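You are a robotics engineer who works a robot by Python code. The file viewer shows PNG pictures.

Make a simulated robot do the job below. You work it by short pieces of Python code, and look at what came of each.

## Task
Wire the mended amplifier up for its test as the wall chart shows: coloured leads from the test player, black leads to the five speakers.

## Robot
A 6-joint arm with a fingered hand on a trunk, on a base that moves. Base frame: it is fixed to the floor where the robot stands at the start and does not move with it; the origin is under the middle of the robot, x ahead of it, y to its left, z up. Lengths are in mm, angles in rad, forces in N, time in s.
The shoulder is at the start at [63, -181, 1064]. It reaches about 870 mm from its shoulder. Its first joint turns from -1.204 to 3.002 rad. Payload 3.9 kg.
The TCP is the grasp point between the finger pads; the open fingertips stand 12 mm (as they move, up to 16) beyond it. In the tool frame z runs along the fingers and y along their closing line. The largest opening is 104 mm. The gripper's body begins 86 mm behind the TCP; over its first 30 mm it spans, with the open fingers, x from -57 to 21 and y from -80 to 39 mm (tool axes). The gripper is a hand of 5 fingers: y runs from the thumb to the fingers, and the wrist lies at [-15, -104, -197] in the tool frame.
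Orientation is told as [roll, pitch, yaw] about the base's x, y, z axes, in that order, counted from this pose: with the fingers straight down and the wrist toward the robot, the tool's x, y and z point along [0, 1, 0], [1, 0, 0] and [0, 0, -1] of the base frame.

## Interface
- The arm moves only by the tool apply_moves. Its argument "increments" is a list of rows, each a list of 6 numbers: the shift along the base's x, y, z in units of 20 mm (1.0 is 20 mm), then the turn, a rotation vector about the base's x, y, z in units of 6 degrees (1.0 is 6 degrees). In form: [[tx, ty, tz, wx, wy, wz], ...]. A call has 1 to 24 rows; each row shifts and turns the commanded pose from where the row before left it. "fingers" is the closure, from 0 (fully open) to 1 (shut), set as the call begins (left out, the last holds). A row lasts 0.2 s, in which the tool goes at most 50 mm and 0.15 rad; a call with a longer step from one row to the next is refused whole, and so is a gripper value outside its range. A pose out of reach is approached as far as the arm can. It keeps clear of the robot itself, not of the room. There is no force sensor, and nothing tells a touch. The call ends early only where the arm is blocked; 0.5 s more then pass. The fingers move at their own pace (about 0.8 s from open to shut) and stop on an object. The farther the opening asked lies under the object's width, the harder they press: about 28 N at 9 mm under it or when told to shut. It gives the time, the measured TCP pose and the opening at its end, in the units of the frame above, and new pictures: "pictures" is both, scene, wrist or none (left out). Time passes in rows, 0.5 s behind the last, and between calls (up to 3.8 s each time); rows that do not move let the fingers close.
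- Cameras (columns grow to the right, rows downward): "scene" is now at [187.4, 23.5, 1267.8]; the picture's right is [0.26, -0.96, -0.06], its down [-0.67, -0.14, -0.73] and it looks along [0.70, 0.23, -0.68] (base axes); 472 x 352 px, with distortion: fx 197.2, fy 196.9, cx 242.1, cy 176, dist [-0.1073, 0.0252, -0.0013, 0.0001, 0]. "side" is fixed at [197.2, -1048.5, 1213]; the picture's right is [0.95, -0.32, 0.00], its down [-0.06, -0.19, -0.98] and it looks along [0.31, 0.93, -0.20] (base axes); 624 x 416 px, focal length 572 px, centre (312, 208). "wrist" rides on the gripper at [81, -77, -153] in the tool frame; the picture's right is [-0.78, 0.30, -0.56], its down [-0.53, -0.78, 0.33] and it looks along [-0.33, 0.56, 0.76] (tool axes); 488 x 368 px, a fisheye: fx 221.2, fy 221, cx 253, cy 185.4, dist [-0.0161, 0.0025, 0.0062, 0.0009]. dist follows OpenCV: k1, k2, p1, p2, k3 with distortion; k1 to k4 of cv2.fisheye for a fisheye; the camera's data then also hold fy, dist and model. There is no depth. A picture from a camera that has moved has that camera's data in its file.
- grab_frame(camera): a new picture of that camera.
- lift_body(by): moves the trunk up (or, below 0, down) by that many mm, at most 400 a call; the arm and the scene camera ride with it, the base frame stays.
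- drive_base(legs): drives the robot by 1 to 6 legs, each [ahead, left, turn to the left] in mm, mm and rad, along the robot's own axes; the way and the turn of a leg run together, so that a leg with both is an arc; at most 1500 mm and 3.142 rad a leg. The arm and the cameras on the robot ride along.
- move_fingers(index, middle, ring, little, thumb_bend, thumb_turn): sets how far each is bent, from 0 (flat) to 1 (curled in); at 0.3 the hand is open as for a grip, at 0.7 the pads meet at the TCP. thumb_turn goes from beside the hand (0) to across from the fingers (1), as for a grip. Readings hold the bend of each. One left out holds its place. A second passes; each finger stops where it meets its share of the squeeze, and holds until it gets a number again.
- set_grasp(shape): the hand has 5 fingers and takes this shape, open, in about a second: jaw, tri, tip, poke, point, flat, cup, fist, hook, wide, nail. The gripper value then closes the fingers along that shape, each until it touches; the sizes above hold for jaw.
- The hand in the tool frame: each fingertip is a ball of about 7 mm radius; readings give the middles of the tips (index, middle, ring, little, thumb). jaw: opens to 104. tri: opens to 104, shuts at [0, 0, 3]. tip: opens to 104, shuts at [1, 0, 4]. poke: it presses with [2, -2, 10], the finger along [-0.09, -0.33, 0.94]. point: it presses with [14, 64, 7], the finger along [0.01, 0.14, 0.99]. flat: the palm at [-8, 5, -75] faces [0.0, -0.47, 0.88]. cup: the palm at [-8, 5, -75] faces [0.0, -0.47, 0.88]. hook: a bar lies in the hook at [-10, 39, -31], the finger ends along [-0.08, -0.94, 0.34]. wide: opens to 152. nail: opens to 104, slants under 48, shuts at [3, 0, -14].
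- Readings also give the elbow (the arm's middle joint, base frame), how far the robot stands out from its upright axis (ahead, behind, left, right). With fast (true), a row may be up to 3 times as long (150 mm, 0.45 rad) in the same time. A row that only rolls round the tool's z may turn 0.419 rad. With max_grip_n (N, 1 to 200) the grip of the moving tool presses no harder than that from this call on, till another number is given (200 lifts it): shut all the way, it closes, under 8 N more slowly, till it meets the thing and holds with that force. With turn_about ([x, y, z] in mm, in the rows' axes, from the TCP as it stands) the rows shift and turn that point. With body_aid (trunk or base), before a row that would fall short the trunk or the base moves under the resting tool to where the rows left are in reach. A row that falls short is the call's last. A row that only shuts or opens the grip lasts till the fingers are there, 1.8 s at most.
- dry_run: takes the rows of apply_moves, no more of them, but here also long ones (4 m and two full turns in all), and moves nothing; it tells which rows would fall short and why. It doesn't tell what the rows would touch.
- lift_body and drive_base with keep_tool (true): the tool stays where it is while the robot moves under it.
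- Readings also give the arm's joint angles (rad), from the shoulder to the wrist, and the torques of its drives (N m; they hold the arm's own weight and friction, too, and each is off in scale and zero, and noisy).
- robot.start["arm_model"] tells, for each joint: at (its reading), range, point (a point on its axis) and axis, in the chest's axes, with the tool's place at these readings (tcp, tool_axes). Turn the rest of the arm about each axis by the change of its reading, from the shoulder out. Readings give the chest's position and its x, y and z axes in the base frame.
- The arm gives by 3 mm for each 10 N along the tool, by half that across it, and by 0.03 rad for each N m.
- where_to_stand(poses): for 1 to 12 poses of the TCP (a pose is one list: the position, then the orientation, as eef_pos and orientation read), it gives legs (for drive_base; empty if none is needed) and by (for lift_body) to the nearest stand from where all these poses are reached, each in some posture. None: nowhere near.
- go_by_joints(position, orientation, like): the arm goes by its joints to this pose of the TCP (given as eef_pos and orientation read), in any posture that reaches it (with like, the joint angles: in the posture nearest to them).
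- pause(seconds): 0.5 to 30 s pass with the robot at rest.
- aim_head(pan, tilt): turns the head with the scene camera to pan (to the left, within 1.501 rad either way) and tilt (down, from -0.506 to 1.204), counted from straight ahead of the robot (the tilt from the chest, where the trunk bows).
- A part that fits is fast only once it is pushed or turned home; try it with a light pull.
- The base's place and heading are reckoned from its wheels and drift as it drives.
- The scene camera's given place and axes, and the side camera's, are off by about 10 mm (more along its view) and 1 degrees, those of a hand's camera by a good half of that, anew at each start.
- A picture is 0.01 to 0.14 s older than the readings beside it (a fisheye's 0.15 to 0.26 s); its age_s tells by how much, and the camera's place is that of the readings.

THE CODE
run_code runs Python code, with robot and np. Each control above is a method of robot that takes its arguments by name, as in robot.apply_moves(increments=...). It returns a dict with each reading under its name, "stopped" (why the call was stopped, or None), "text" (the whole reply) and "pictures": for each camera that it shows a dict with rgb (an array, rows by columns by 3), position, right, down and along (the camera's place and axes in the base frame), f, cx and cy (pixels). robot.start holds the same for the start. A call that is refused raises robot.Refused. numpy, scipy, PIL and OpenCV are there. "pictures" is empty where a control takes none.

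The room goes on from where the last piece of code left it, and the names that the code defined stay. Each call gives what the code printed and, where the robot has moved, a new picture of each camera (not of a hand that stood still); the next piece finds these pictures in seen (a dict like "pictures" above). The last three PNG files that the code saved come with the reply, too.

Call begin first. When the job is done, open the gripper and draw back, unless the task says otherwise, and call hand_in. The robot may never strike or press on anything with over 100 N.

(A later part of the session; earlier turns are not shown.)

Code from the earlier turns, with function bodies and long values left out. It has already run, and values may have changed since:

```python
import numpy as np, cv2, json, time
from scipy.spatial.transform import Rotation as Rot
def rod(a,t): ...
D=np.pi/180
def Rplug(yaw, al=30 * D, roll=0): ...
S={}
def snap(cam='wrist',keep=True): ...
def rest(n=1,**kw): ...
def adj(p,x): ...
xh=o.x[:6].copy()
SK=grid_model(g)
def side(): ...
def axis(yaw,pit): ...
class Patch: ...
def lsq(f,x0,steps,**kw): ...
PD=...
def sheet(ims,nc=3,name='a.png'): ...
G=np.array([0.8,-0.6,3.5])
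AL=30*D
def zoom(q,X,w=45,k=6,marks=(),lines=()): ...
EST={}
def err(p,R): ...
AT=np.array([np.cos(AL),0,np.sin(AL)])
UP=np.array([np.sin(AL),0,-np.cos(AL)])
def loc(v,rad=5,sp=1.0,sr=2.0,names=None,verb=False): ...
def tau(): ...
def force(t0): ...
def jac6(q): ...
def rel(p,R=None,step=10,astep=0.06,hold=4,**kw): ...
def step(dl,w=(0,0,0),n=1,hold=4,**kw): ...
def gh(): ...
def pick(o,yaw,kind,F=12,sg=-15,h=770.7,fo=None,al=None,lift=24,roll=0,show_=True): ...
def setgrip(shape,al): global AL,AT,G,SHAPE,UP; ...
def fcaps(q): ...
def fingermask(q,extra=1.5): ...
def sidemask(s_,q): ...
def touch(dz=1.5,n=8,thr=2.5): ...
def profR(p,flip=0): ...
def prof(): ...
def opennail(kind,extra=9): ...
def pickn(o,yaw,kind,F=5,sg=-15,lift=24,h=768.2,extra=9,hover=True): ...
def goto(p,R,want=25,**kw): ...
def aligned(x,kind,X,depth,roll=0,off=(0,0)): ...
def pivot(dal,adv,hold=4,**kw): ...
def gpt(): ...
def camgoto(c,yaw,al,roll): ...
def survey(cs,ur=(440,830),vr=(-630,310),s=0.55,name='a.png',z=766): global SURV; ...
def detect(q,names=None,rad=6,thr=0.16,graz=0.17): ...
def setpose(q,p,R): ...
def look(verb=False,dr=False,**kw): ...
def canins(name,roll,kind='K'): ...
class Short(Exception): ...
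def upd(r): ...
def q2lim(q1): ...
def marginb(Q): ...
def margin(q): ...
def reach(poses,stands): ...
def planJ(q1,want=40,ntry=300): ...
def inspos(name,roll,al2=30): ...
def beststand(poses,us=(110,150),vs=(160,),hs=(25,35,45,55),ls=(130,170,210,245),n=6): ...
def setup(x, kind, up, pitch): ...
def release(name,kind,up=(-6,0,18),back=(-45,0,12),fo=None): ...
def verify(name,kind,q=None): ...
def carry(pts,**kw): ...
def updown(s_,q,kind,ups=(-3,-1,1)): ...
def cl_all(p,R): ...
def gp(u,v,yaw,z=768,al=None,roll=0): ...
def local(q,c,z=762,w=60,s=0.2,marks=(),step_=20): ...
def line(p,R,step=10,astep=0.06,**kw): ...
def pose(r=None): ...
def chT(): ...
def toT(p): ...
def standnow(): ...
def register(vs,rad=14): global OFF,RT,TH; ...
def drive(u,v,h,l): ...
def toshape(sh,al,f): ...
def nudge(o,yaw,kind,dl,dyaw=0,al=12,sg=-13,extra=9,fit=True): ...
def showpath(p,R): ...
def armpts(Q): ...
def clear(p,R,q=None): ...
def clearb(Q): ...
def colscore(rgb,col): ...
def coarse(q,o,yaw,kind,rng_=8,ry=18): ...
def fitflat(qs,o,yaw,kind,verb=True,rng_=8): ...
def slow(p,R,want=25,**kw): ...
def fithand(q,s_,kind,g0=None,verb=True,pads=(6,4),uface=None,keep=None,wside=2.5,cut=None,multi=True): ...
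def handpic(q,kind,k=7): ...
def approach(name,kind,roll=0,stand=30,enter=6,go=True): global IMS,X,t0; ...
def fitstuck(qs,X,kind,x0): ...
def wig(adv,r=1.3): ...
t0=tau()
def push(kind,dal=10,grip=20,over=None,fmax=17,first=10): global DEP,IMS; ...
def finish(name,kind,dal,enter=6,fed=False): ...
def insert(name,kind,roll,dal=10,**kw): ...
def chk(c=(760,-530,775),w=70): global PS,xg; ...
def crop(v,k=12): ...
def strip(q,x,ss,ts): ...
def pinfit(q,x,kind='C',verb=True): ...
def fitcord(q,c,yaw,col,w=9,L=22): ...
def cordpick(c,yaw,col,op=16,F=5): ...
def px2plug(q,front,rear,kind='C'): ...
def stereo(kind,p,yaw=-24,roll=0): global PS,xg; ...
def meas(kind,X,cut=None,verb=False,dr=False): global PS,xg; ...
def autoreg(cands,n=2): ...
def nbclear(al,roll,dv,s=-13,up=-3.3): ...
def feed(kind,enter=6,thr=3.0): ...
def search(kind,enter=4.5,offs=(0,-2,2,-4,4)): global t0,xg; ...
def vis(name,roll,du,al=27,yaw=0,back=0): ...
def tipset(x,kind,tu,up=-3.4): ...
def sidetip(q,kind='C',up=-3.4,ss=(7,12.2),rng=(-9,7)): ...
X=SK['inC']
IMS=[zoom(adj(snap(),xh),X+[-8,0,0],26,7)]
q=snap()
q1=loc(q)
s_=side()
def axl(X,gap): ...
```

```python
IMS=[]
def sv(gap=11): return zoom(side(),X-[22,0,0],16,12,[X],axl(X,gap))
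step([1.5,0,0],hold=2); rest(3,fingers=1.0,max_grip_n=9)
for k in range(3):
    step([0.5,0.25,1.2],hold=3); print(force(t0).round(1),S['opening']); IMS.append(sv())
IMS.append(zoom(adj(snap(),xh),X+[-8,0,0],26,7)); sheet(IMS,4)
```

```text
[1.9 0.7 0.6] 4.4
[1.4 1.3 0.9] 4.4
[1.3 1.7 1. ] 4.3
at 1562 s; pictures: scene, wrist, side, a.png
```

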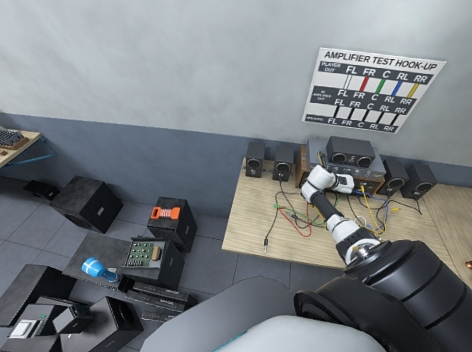

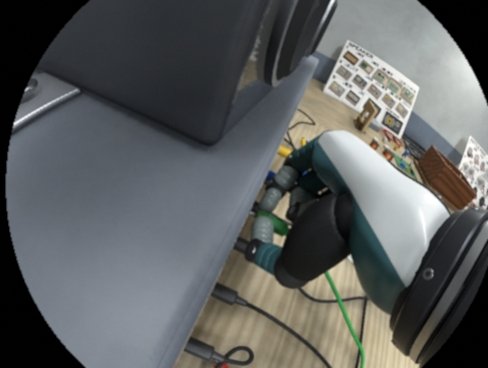

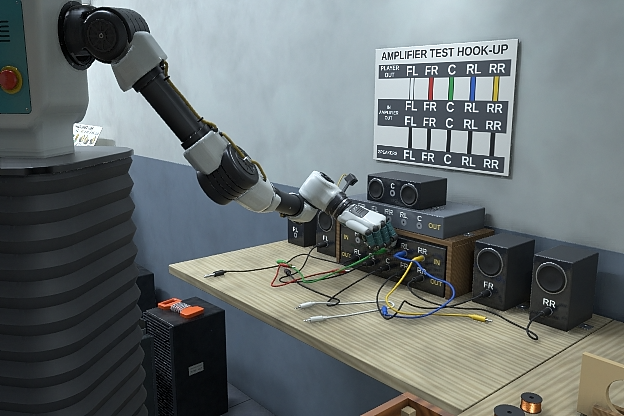

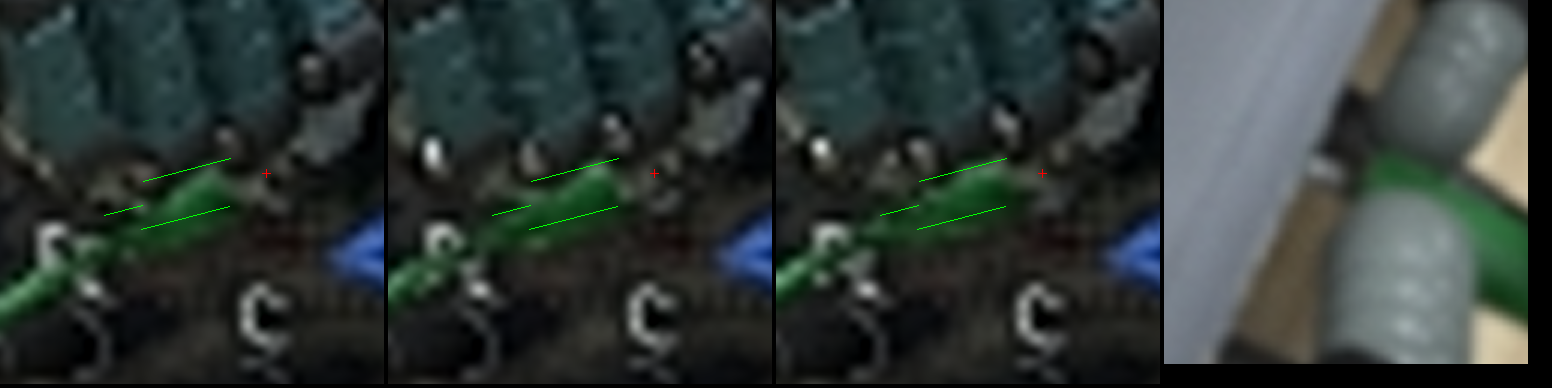

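```python
IMS=[]
step([-0.3,0,2.0],hold=3); print(force(t0).round(1),S['opening']); IMS.append(sv())
rest(3,fingers=1.0,max_grip_n=14); print(S['opening'])
for k in range(2):
    wig(1.5,r=0.9); F=force(t0); IMS.append(sv()); print(F.round(1),S['opening'],cl_all(*pose())[[0,15,16]])
    if F[0]>7 or S['opening']<2.5: break
IMS.append(zoom(adj(snap(),xh),X+[-8,0,0],26,7)); sheet(IMS,4)
```

```text
[-0.1 -0.2  0.7] 3.5
3.5
[1.1 1.1 0.9] 3.0 [19.  4.  7.]
[ 0.   0.6 -1.2] 0.0 [20.  2.  5.]
at 1569 s; pictures: scene, wrist, side, a.png
```

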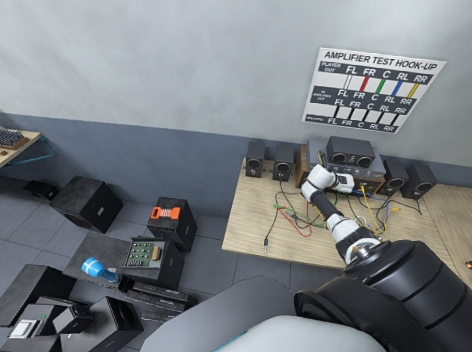

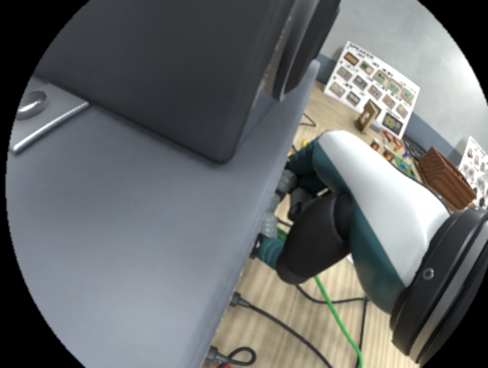

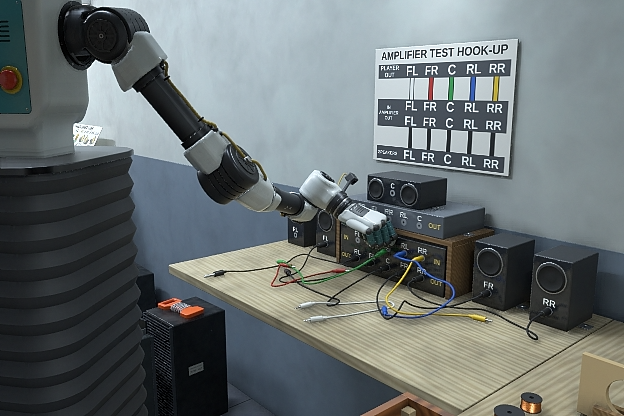

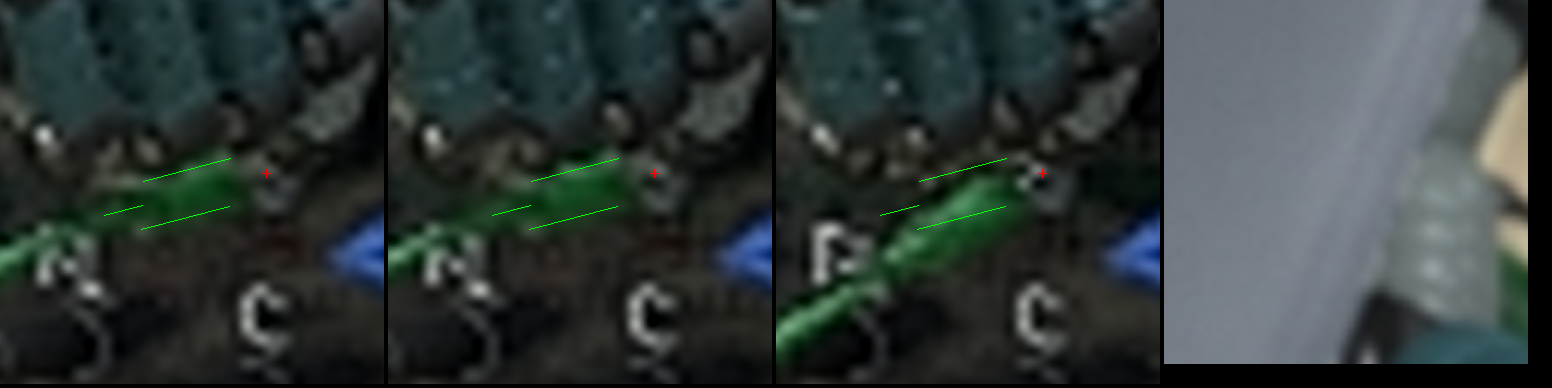

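```python
step([-4,0,7],n=2,hold=1); step([-36,0,14],n=4); opennail('C',9); q=look(); s_=side(); print(len(q['det']))
x,ps,r=fitstuck([q,s_],X,'C',[10.5,0,14*D,0,0])
sheet([zoom(q,X-[22,0,5],36,8,[X]),zoom(s_,X-[22,0,5],20,14,[X]),ps[0].pic(4),ps[1].pic(8)],4)
```

```text
1
gap 11.5 yaw 1.4 pitch 16.1 [-0.29 -0.03] 1.8945577566506195
at 1575 s; pictures: scene, wrist, side, a.png
```

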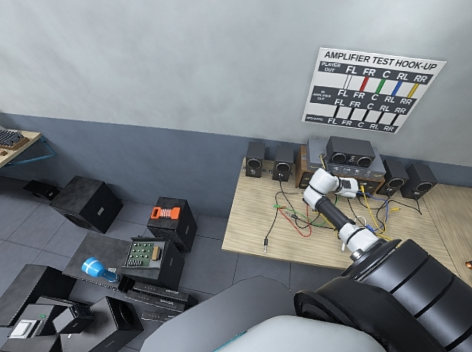

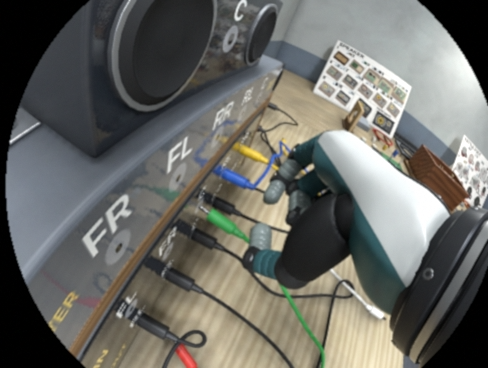

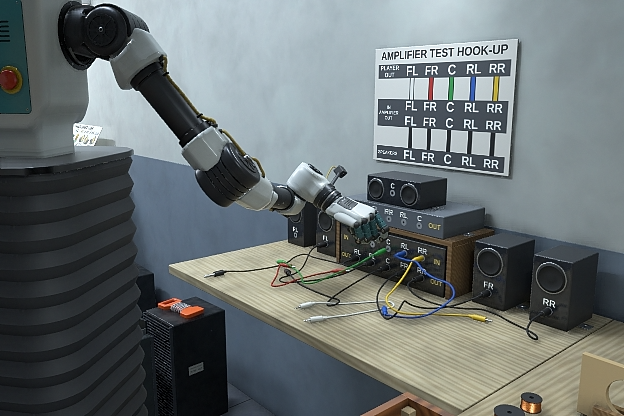

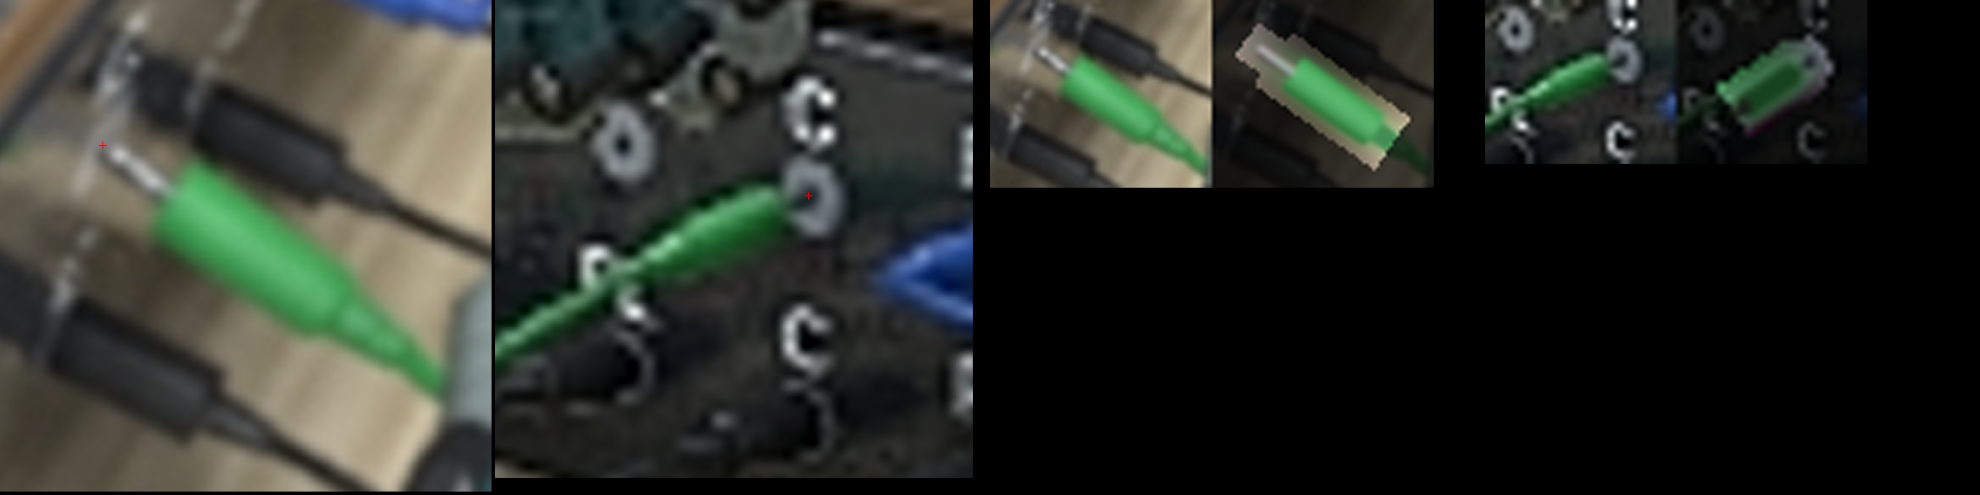

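```python
xs=x.copy(); a_=axis(xs[1],xs[2]); c=X-a_*(xs[0]+17); print(c)
R=Rplug(xs[1],46*D,-8*D); p=c-R@G; print(cl_all(p,R),reach([(p,R)],[standnow()])[0])
line(p+[-6,0,20],R); rest(2); q=look(); print(len(q['det'])); x2,ps,r=fitstuck([q,side()],X,'C',xs)
a_=axis(x2[1],x2[2]); c=X+[0,x2[3],x2[4]]-a_*(x2[0]+17); p=c-R@G
rel(p+[-3,0,10],R); q=look(); print(len(q['det']),gpt()-c); ims=[zoom(q,c,40,5,[c,gpt()])]
rel(p,R,step=4); q=look(); print(len(q['det']),gpt()-c); ims+=[zoom(q,c,40,5,[c,gpt()]),zoom(side(),c,20,10,[c])]; sheet(ims,3)
```

```text
[ 770.68 -158.04  832.09]
[ 61.  91. 111.  74.  56.  74.  73.  55.  39.  55.  55.  51.  52.  36.  37.  28.  19.] [[0.15]]
8
gap 10.1 yaw 3.6 pitch 16.4 [0.47 0.42] 1.533963492989783
7 [-2.46  0.53 10.42]
7 [-0.63 -0.64 -0.18]
at 1580 s; pictures: scene, wrist, side, a.png
```

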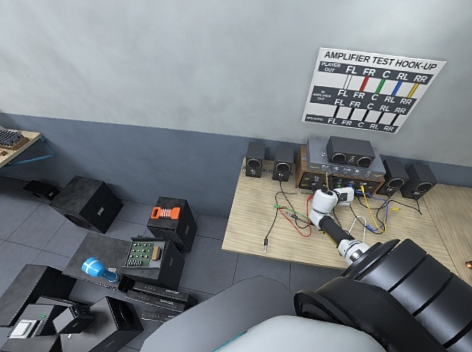

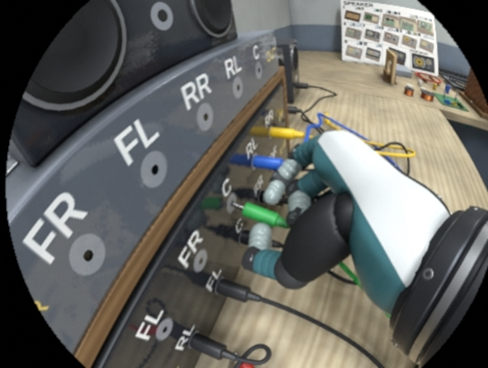

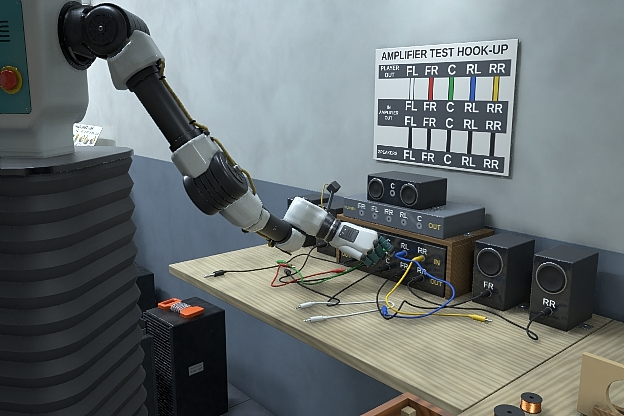

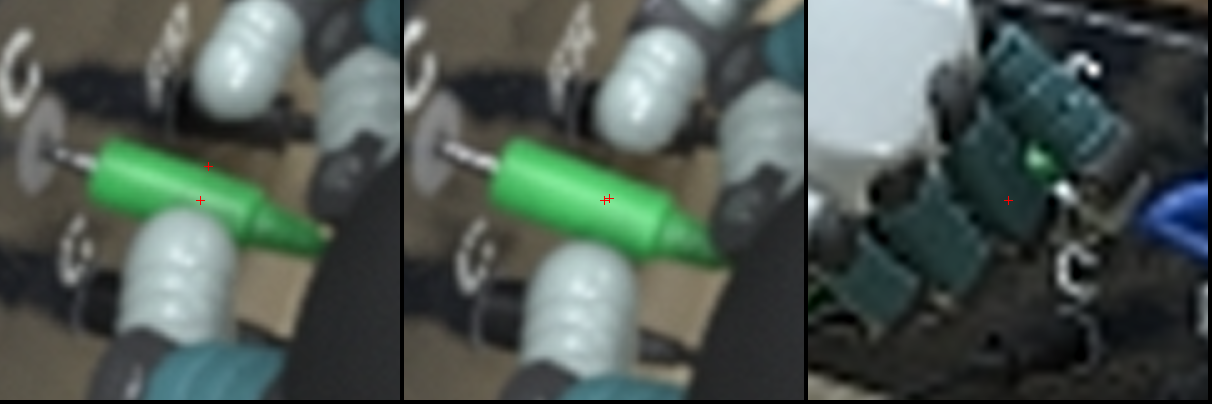

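```python
t0=tau(); rest(6,fingers=1.0,max_grip_n=4); rest(3,fingers=1.0,max_grip_n=12); rest(2); q=look(); print(S['opening'],force(t0).round(1)); ims=[zoom(q,c,40,5)]
tip=X+[1.5,0,0]; p0,R0_=EST['p'].copy(),EST['R'].copy(); g=gpt(); a_=(tip-g)/np.linalg.norm(tip-g); w=np.cross(a_,[1,0,0]); w*=np.arcsin(np.linalg.norm(w))/np.linalg.norm(w); print(w/D)
for f in (0.5,1.0):
    M=Rot.from_rotvec(w*f).as_matrix(); rel(tip+[f*1.0,0,0]+M@(p0-tip),M@R0_,step=2,astep=0.035); q=look(dr=True); print(force(t0).round(1),S['opening'],gpt()-X); ims.append(zoom(q,gpt(),40,5,[X]))
ims.append(sv(10)); sheet(ims,4)
```

```text
6.1 [0.9 0.5 0.4]
[ 0.   16.34 -3.6 ]
[0.7 1.7 1.1] 6.0 [-27.16  -0.73  -4.02]
[2.7 0.2 1.4] 5.9 [-26.69   0.37  -0.11]
at 1587 s; pictures: scene, wrist, side, a.png
```

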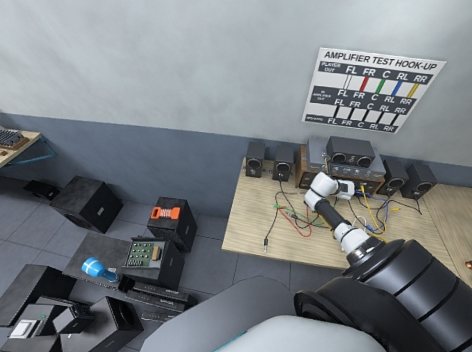

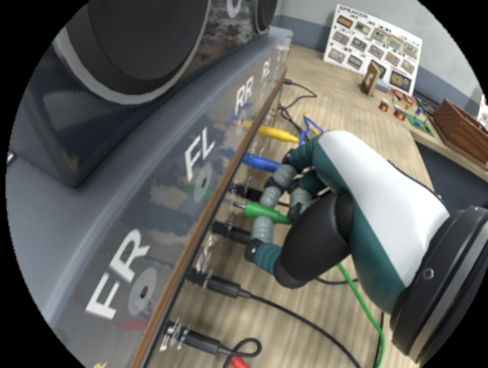

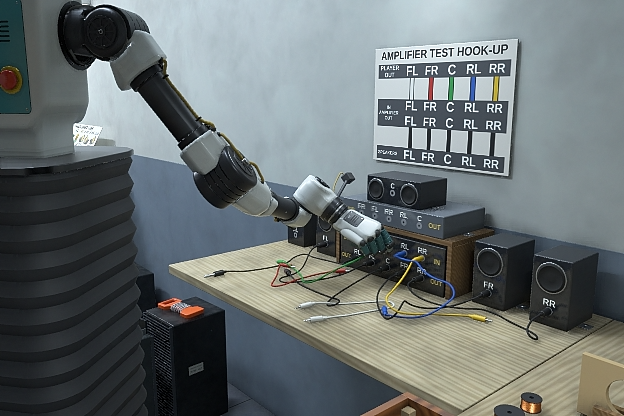

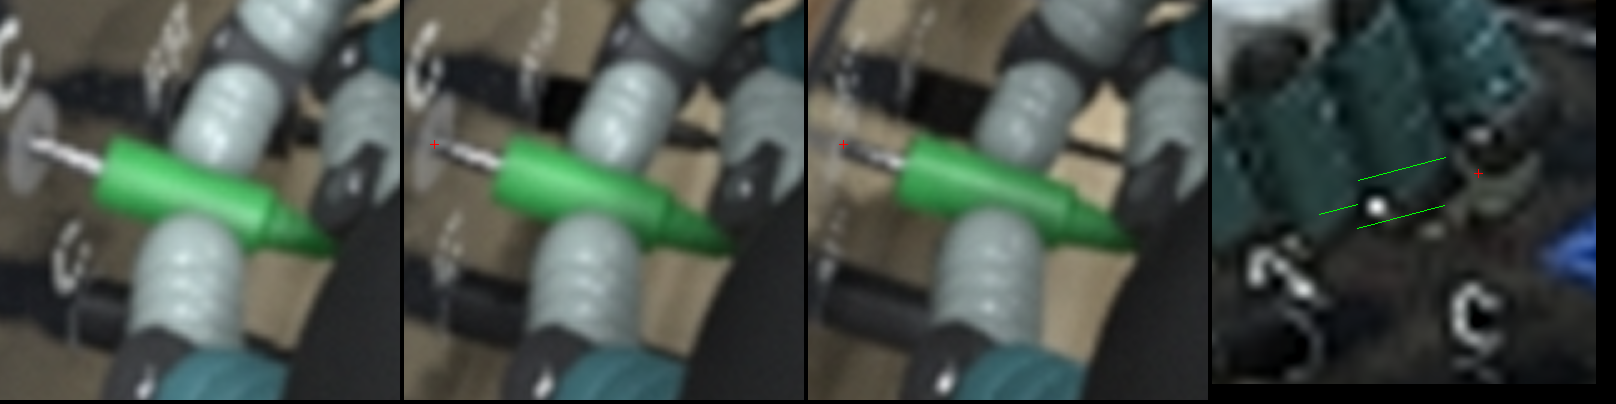

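```python
def shove(n=12,fmax=15,dal=1.0,npv=4,grip=20,st=2.0):
    rest(3,fingers=1.0,max_grip_n=grip); ims=[]; log=[]
    for k in range(n):
        c=gpt(); M=rod(np.cross([1,0,0],np.cross(EST['R'][:,1],[1,0,0])),(dal if k<npv else 0)*D); R=M@EST['R']; rel(c+[st,0,0]-R@G,R,step=3,astep=0.03,hold=3)
        F=force(t0); log.append('%.0f:%.1f'%(gpt()[0]-X[0],F[0])); ims.append(zoom(adj(snap(),xh),X+[-8,0,0],26,5))
        if F[0]>fmax or S['opening']<3: break
    print(' '.join(log),F.round(1),S['opening'],cl_all(*pose())[[0,15,16]]); sheet(ims[-12:],6,'c.png'); return F
F=shove(n=6,fmax=12)
```

```text
-25:4.4 -23:4.2 -21:5.3 -19:7.4 -17:8.6 -15:9.9 [9.9 1.8 1.3] 4.8 [23. 18.  9.]
at 1594 s; pictures: scene, wrist, side, c.png
```

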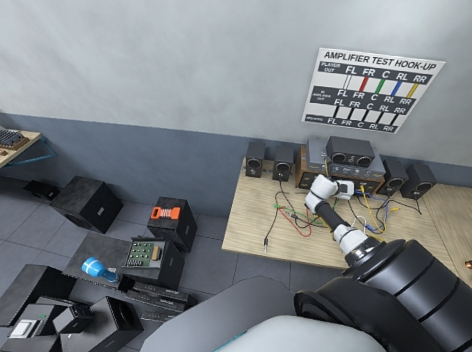

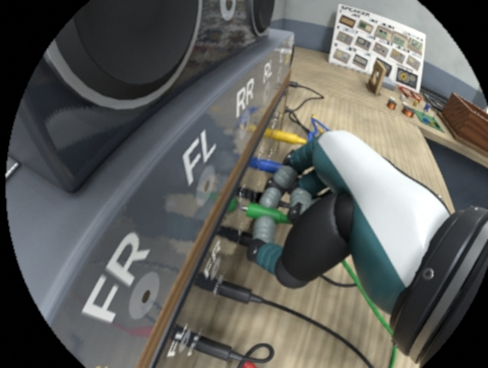

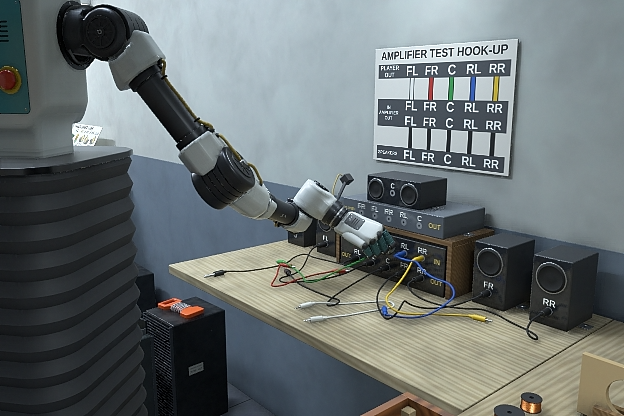

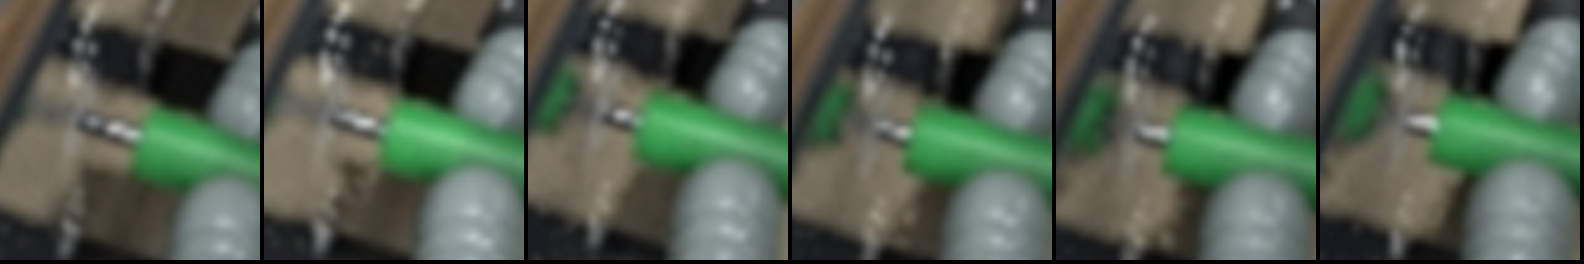

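```python
F=shove(n=6,fmax=15.5,dal=0)
```

```text
-13:12.5 -11:10.2 -9:13.8 -7:16.4 [16.4  0.2  1.5] 5.5 [18. 11.  2.]
at 1598 s; pictures: scene, wrist, side, c.png
```

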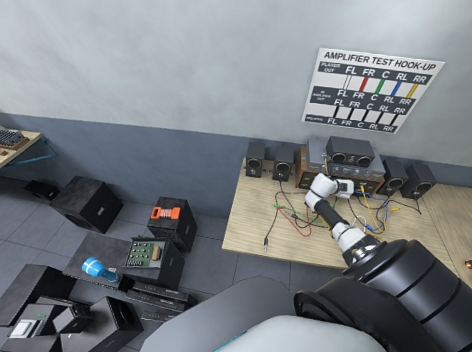

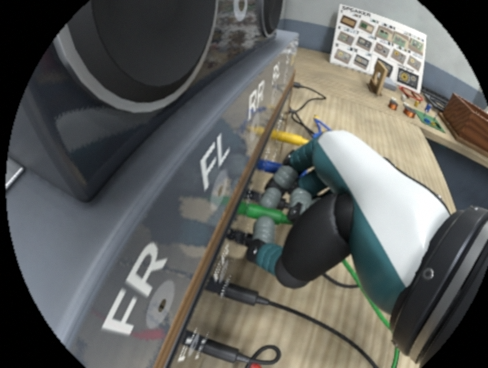

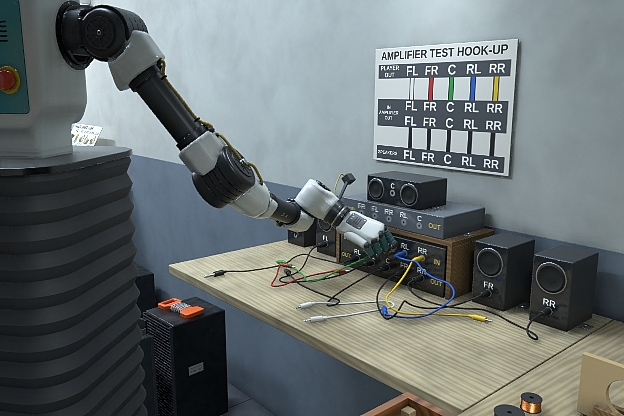

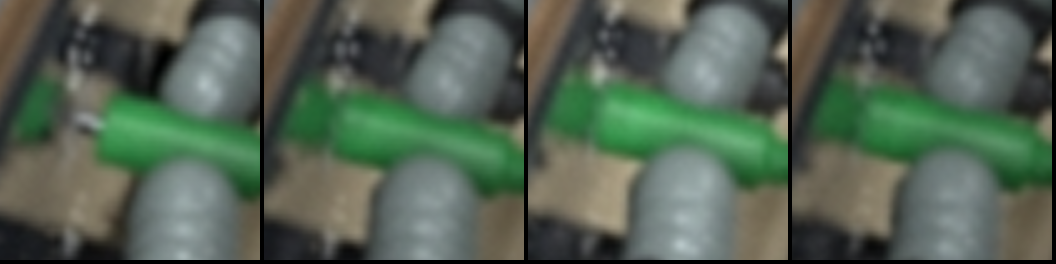

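```python
release('inC','C')
step([-25,15,20],n=3)
survey([([640,60,1000],45,-5,10),([640,170,1000],60,-5,10),([600,230,1020],90,-5,10)],ur=(440,850),vr=(-220,320),s=0.42)
```

```text
pull [-2.3  2.8  2.9]
inC gap by rear edge 8.00 rings 8
at 1618 s; pictures: scene, wrist, side, b.png, a.png
```

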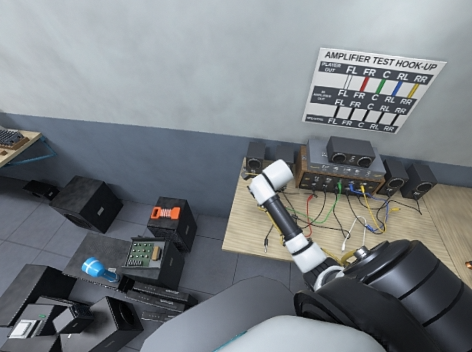

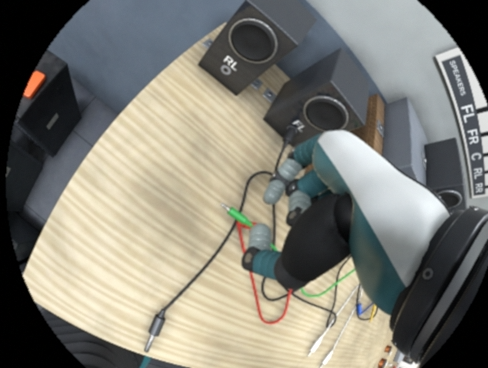

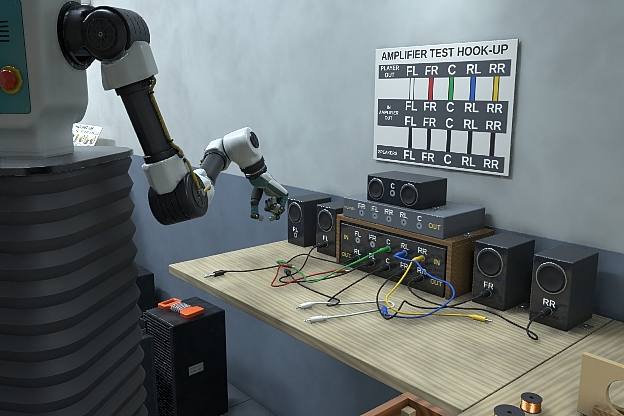

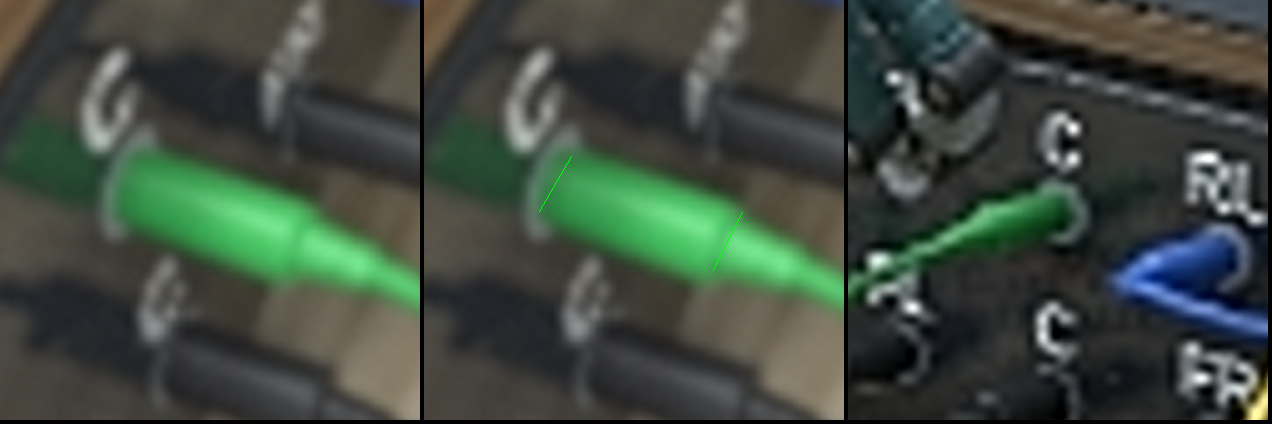

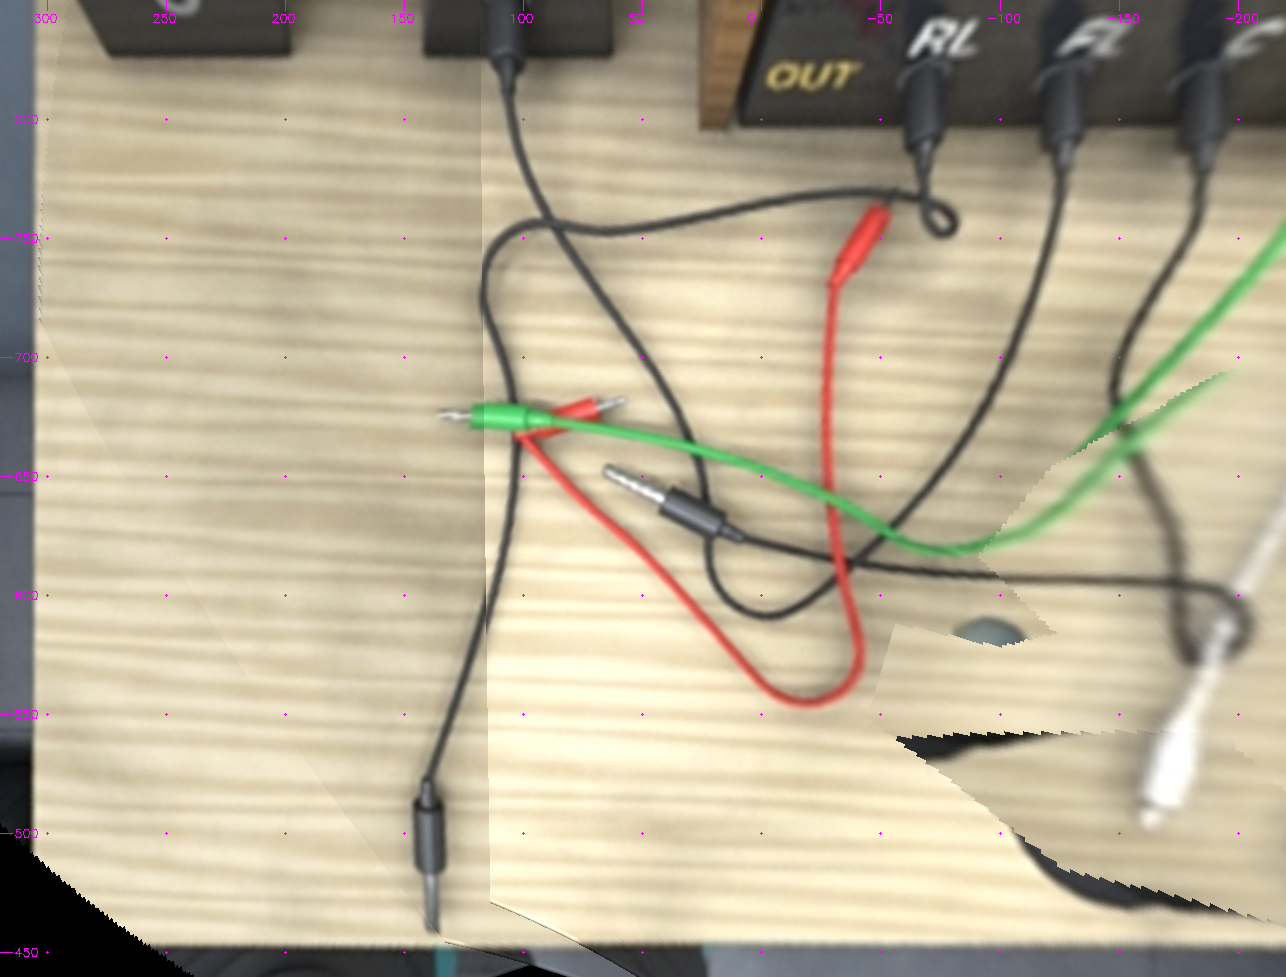

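```python
def fitfree(qs,x,kind,pads=(5,4)):
    d=PD[kind]; mk=lambda x:(x[:3],axis(x[3],x[4]),d); x=np.array(x,float)
    for pad in pads:
        ps=[Patch(q,*mk(x),mask=fingermask(q) if q['cam']=='wrist' else None,pad=pad if q['cam']=='wrist' else 2.2,ss=2 if q['cam']=='wrist' else 4) for q in qs]
        x,r,sd=lsq(lambda x:np.concatenate([p.res(*mk(x)) for p in ps]),x,[.15,.15,.15,.005,.005],n=8)
    print('free',x[:3].round(1),(x[3:]/D).round(1),r.std().round(2)); return x,ps
COL='green'; vs=[]
for a in [(675,60,90,815,27),(640,130,60,825,15)]:
    if goto(*gp(*a)) is not None: rest(4); vs.append(look())
x,_=fitflat([vs[0]],(675,122),90*D,'C')
x,ps=fitfree(vs+[SURV[1]],x+[0,0,3,0,0],'C')
sheet([zoom(v,np.array([675,100,768.]),55,5) for v in vs]+[zoom(side(),np.array([675,100,768.]),22,12)],3)
```

```text
flat [676.  123.4 764.9] [89.6  0. ] rms 1.53 coarse 0.88 [-0.  -0.6]
free [675.3 122.2 766.4] [ 84.3 -13.5] 1.49
at 1623 s; pictures: scene, wrist, side, a.png
```

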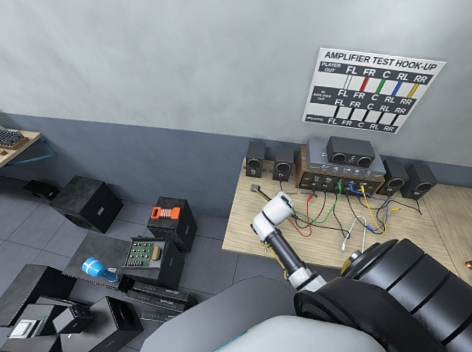

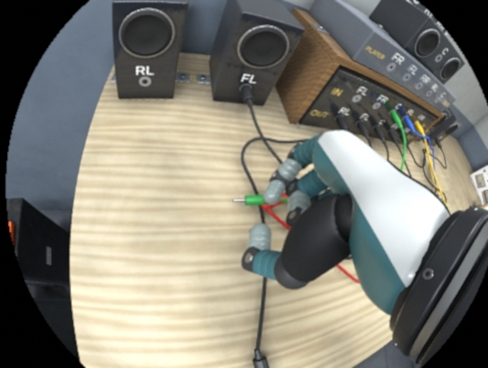

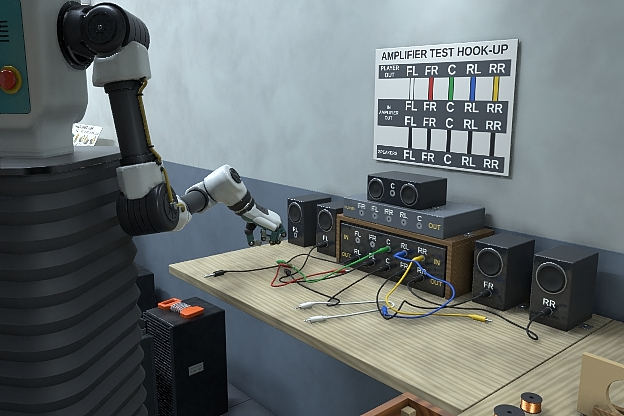

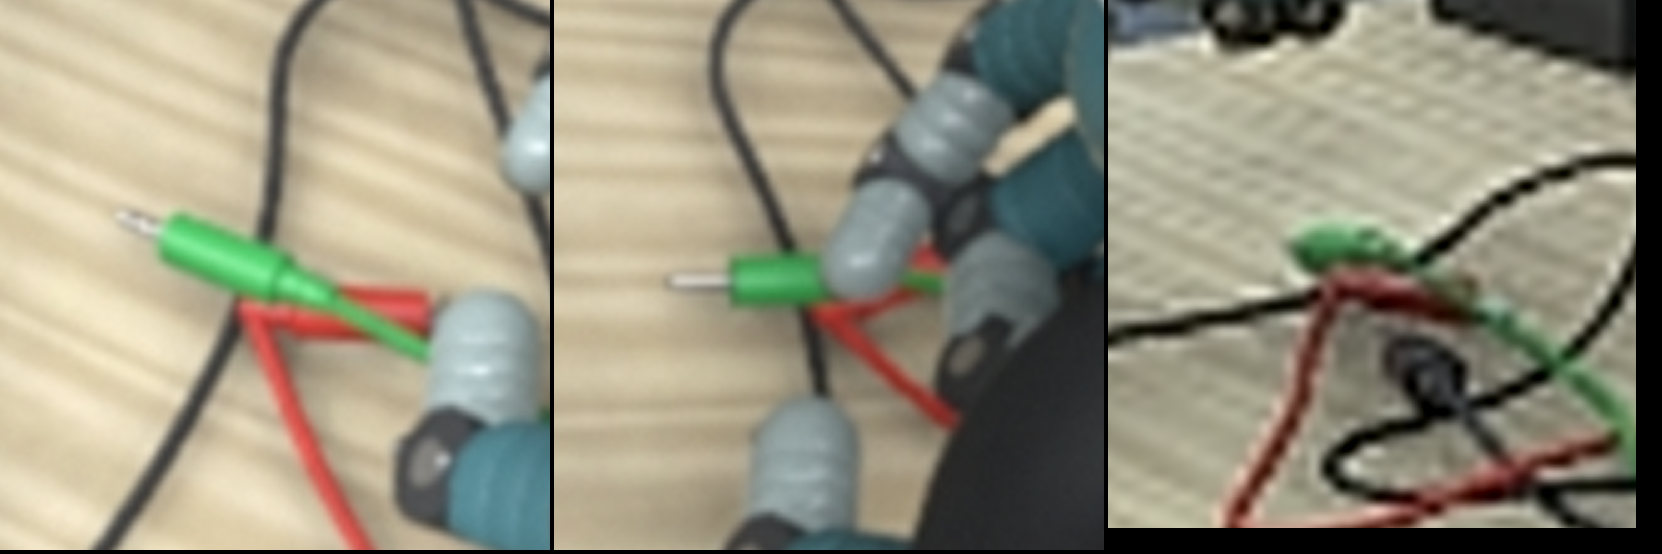

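```python
xs=x.copy(); alw=15; setgrip('nail',alw-xs[4]/D); sg=-11.5
def gpose(x,dz=0.6):
    c=x[:3]+axis(x[3],x[4])*sg+[0,0,dz]; R=Rplug(x[3],alw*D,0); return c-R@G,R
p,R=gpose(xs); goto(p+[0,0,24],R); opennail('C'); q=look()
def refit(q,x):
    d=PD['C']; mk=lambda y:(np.r_[y[0],y[1],x[2]],axis(y[2],x[4]),d); y=x[[0,1,3]]
    for pad in (5,4):
        P_=Patch(q,*mk(y),mask=fingermask(q),pad=pad,ss=2,smin=-20); y,r,sd=lsq(lambda y:P_.res(*mk(y)),y,[.15,.15,.005],n=8)
    print(y[:2].round(1),(y[2]/D).round(1),r.std().round(2)); return np.r_[y[0],y[1],x[2],y[2],x[4]]
x=refit(q,xs); p,R=gpose(x); rel(p+[0,0,10],R); q=look(); x=refit(q,x); p,R=gpose(x); t0=tau(); ims=[zoom(q,gpt(),45,4)]
rel(p,R,step=5); q=look(); print(err(p,R),gh(),force(t0).round(1)); ims.append(zoom(q,gpt(),45,4))
rest(7,fingers=1.0,max_grip_n=5); rest(3); q=look(); print(S['opening']); ims.append(zoom(q,gpt(),45,4))
step([0,0,22],n=3); rest(3,fingers=1.0,max_grip_n=10); rest(2); q=look(); print(S['opening']); ims.append(zoom(q,gpt(),45,4)); sheet(ims,4)
xg=pinfit(q,np.r_[G-sg*AT-0.6*UP,0,0])
```

```text
[675.4 121.9] 82.5 1.07
[675.4 122. ] 83.5 1.13
[ 0.48  0.46  0.59 -0.31 -0.01 -0.1 ] 770.3 [-0.5  0.2 -1.4]
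6.4
4.8
pin s=-11.7 y=-2.5 up=-0.6 yaw=-0.9 pitch=0.0 tip [25.3 -2.9 -0.6] body off 0.10 w 10.8
at 1635 s; pictures: scene, wrist, side, a.png
```

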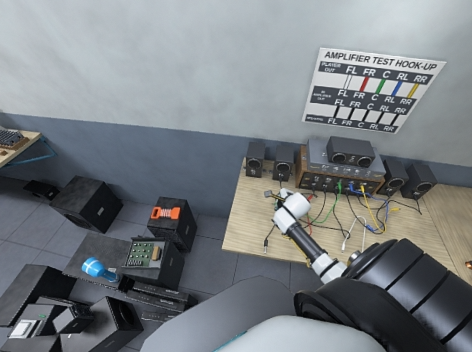

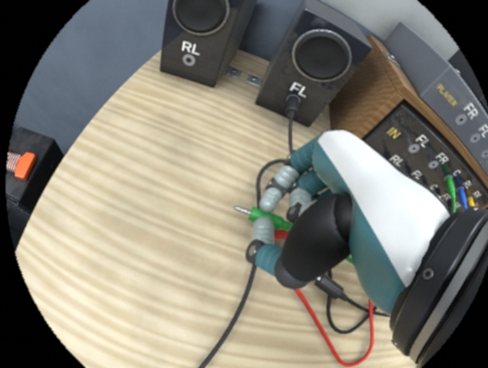

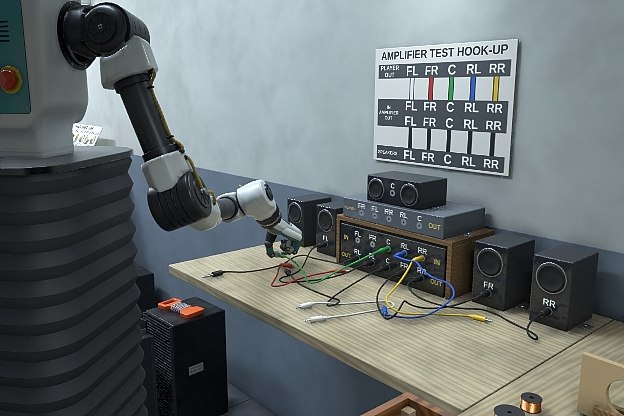

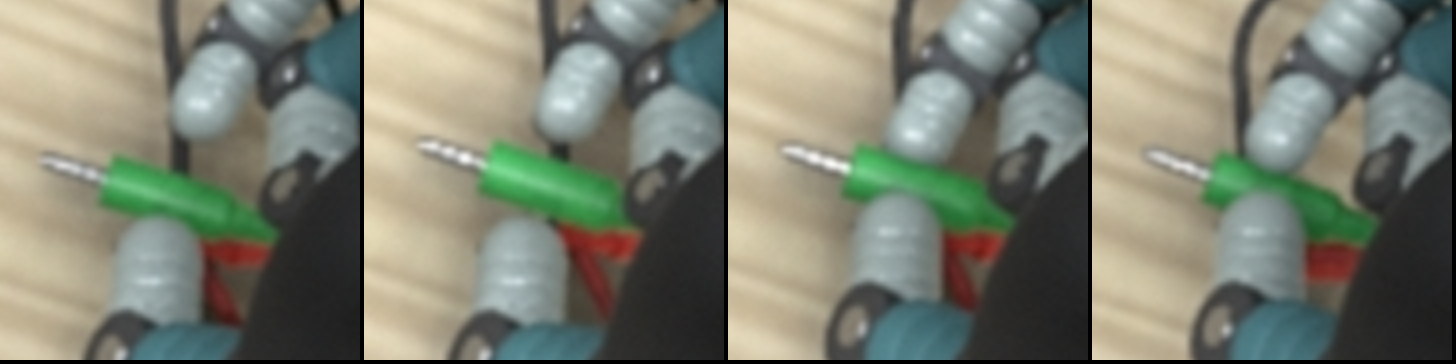

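```python
s_=side(); sheet([zoom(s_,np.array([675,100,780.]),26,14,[gpt()]),zoom(q,gpt(),70,5)],2); print(gpt(),S['fingertips'][0],S['fingertips'][4])
```

```text
[674.51 111.15 791.8 ] [4.0, 8.1, -14.6] [2.9, -11.9, -14.5]
at 1635 s; pictures: a.png
```

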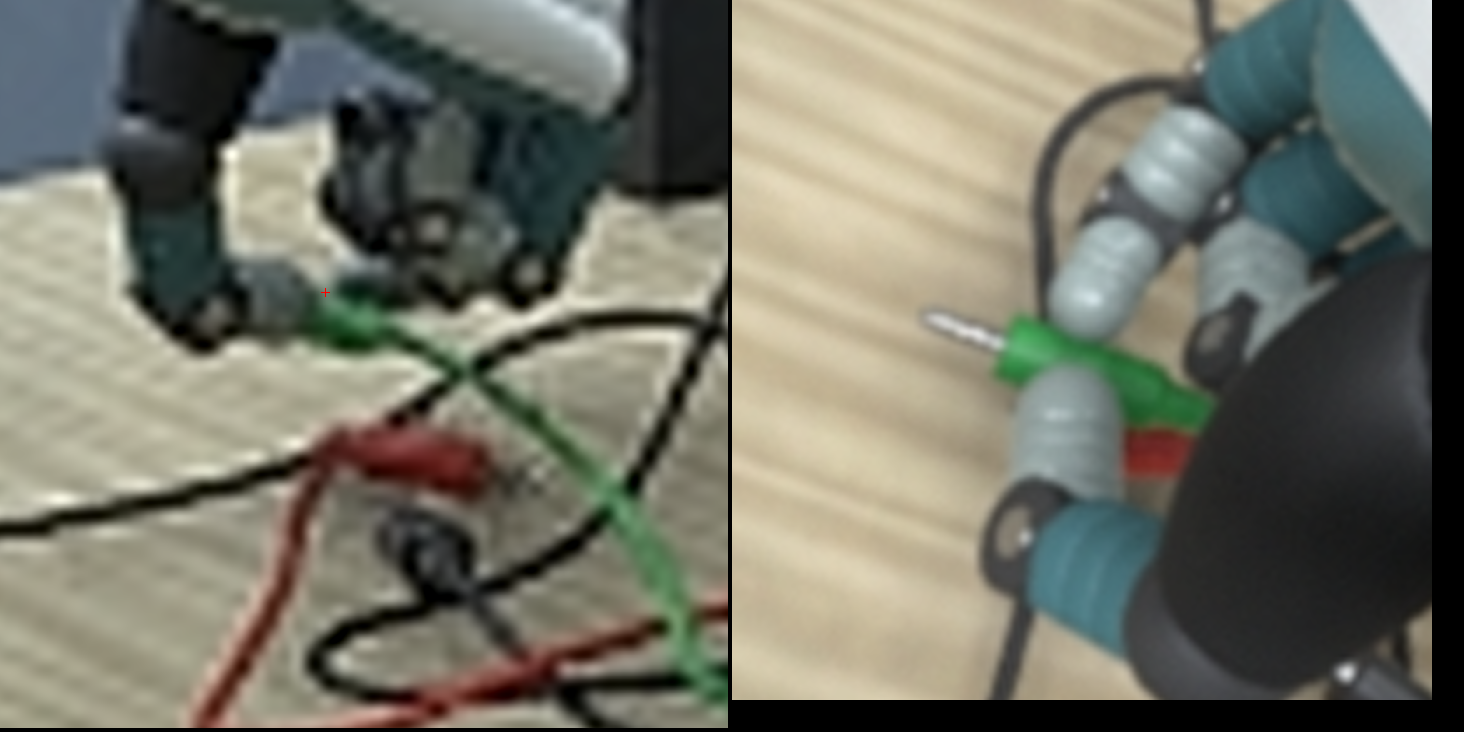

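```python
xg=pinfit(q,setup(xg,'C',-3.8,0)); print(AL/D,SK['plC'])
C_=[(u,v,y,r) for u,v in ((700,-245),(680,-230)) for r in (-10,-20) for y in (-15,-25,-35)]
mg=reach([gp(u,v,y,915,roll=r) for u,v,y,r in C_],[standnow()])[0][0]; print(mg.reshape(4,3),[clear(*gp(u,v,y,915,roll=r))[0] for u,v,y,r in C_])
for r in (-10,-15,-20,-25): print(r,reach(inspos('plC',r,28)+[gp(781,-249,0,906,46,r)],[standnow()])[0])
carry([(675,90,825,70),(670,0,850,40),(680,-100,885,15)])
q=look(); xg=pinfit(q,xg); print(S['opening'])
```

```text
pin s=-11.8 y=-1.8 up=-3.8 yaw=1.8 pitch=0.0 tip [25.6 -1.  -3.8] body off -0.01 w 10.7
28.51675551028766 [ 798.02 -249.39  914.  ]
[[0.14 0.19 0.15]
 [0.3  0.19 0.12]
 [0.07 0.12 0.09]
 [0.23 0.12 0.04]] [67.7, 53.1, 41.3, 52.5, 32.6, 16.3, 85.1, 69.3, 55.7, 71.5, 50.7, 32.4]
-10 [[0.07 0.38 0.53 0.1 ]]
-15 [[0.26 0.46 0.57 0.14]]
-20 [[0.37 0.52 0.6  0.17]]
-25 [[0.45 0.56 0.62 0.19]]
pin s=-12.1 y=-2.2 up=-3.8 yaw=4.2 pitch=0.0 tip [25.8 -0.3 -3.8] body off 0.12 w 10.8
4.2
at 1640 s; pictures: scene, wrist, side
```

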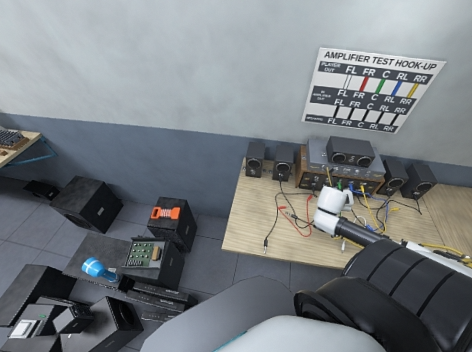

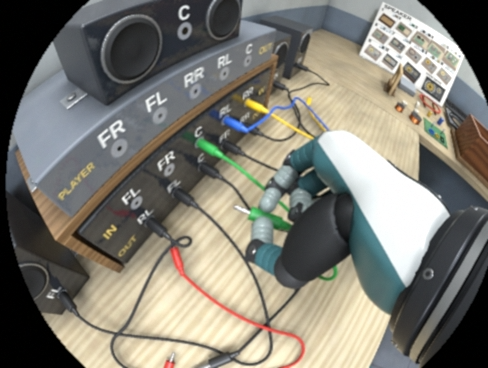

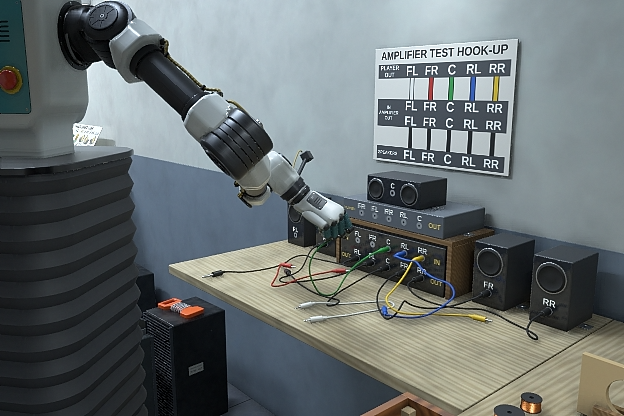

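```python
line(*gp(695,-170,0,910,roll=-15)); line(*gp(705,-245,-28,918,roll=-15)); rest(3); q=look(); xg=pinfit(q,xg); print(len(q['det']),q.get('dx'),S['opening'])
x_,im=sidetip(q,up=-4.0); sheet([im,zoom(q,gpt(),40,5),zoom(side(),gpt(),25,10)],3)
```

```text
pin s=-12.0 y=-3.0 up=-3.8 yaw=9.8 pitch=0.0 tip [25.9  1.4 -3.8] body off 0.09 w 10.4
0 [0. 0. 0. 0. 0. 0.] 4.1
side: tip up -3.1 contrast 152/40 s=-11.9 y=-2.9 up=-4.0 yaw=8.8 pitch=2.0 tip [25.9  1.  -3.1]
at 1646 s; pictures: scene, wrist, side, a.png
```

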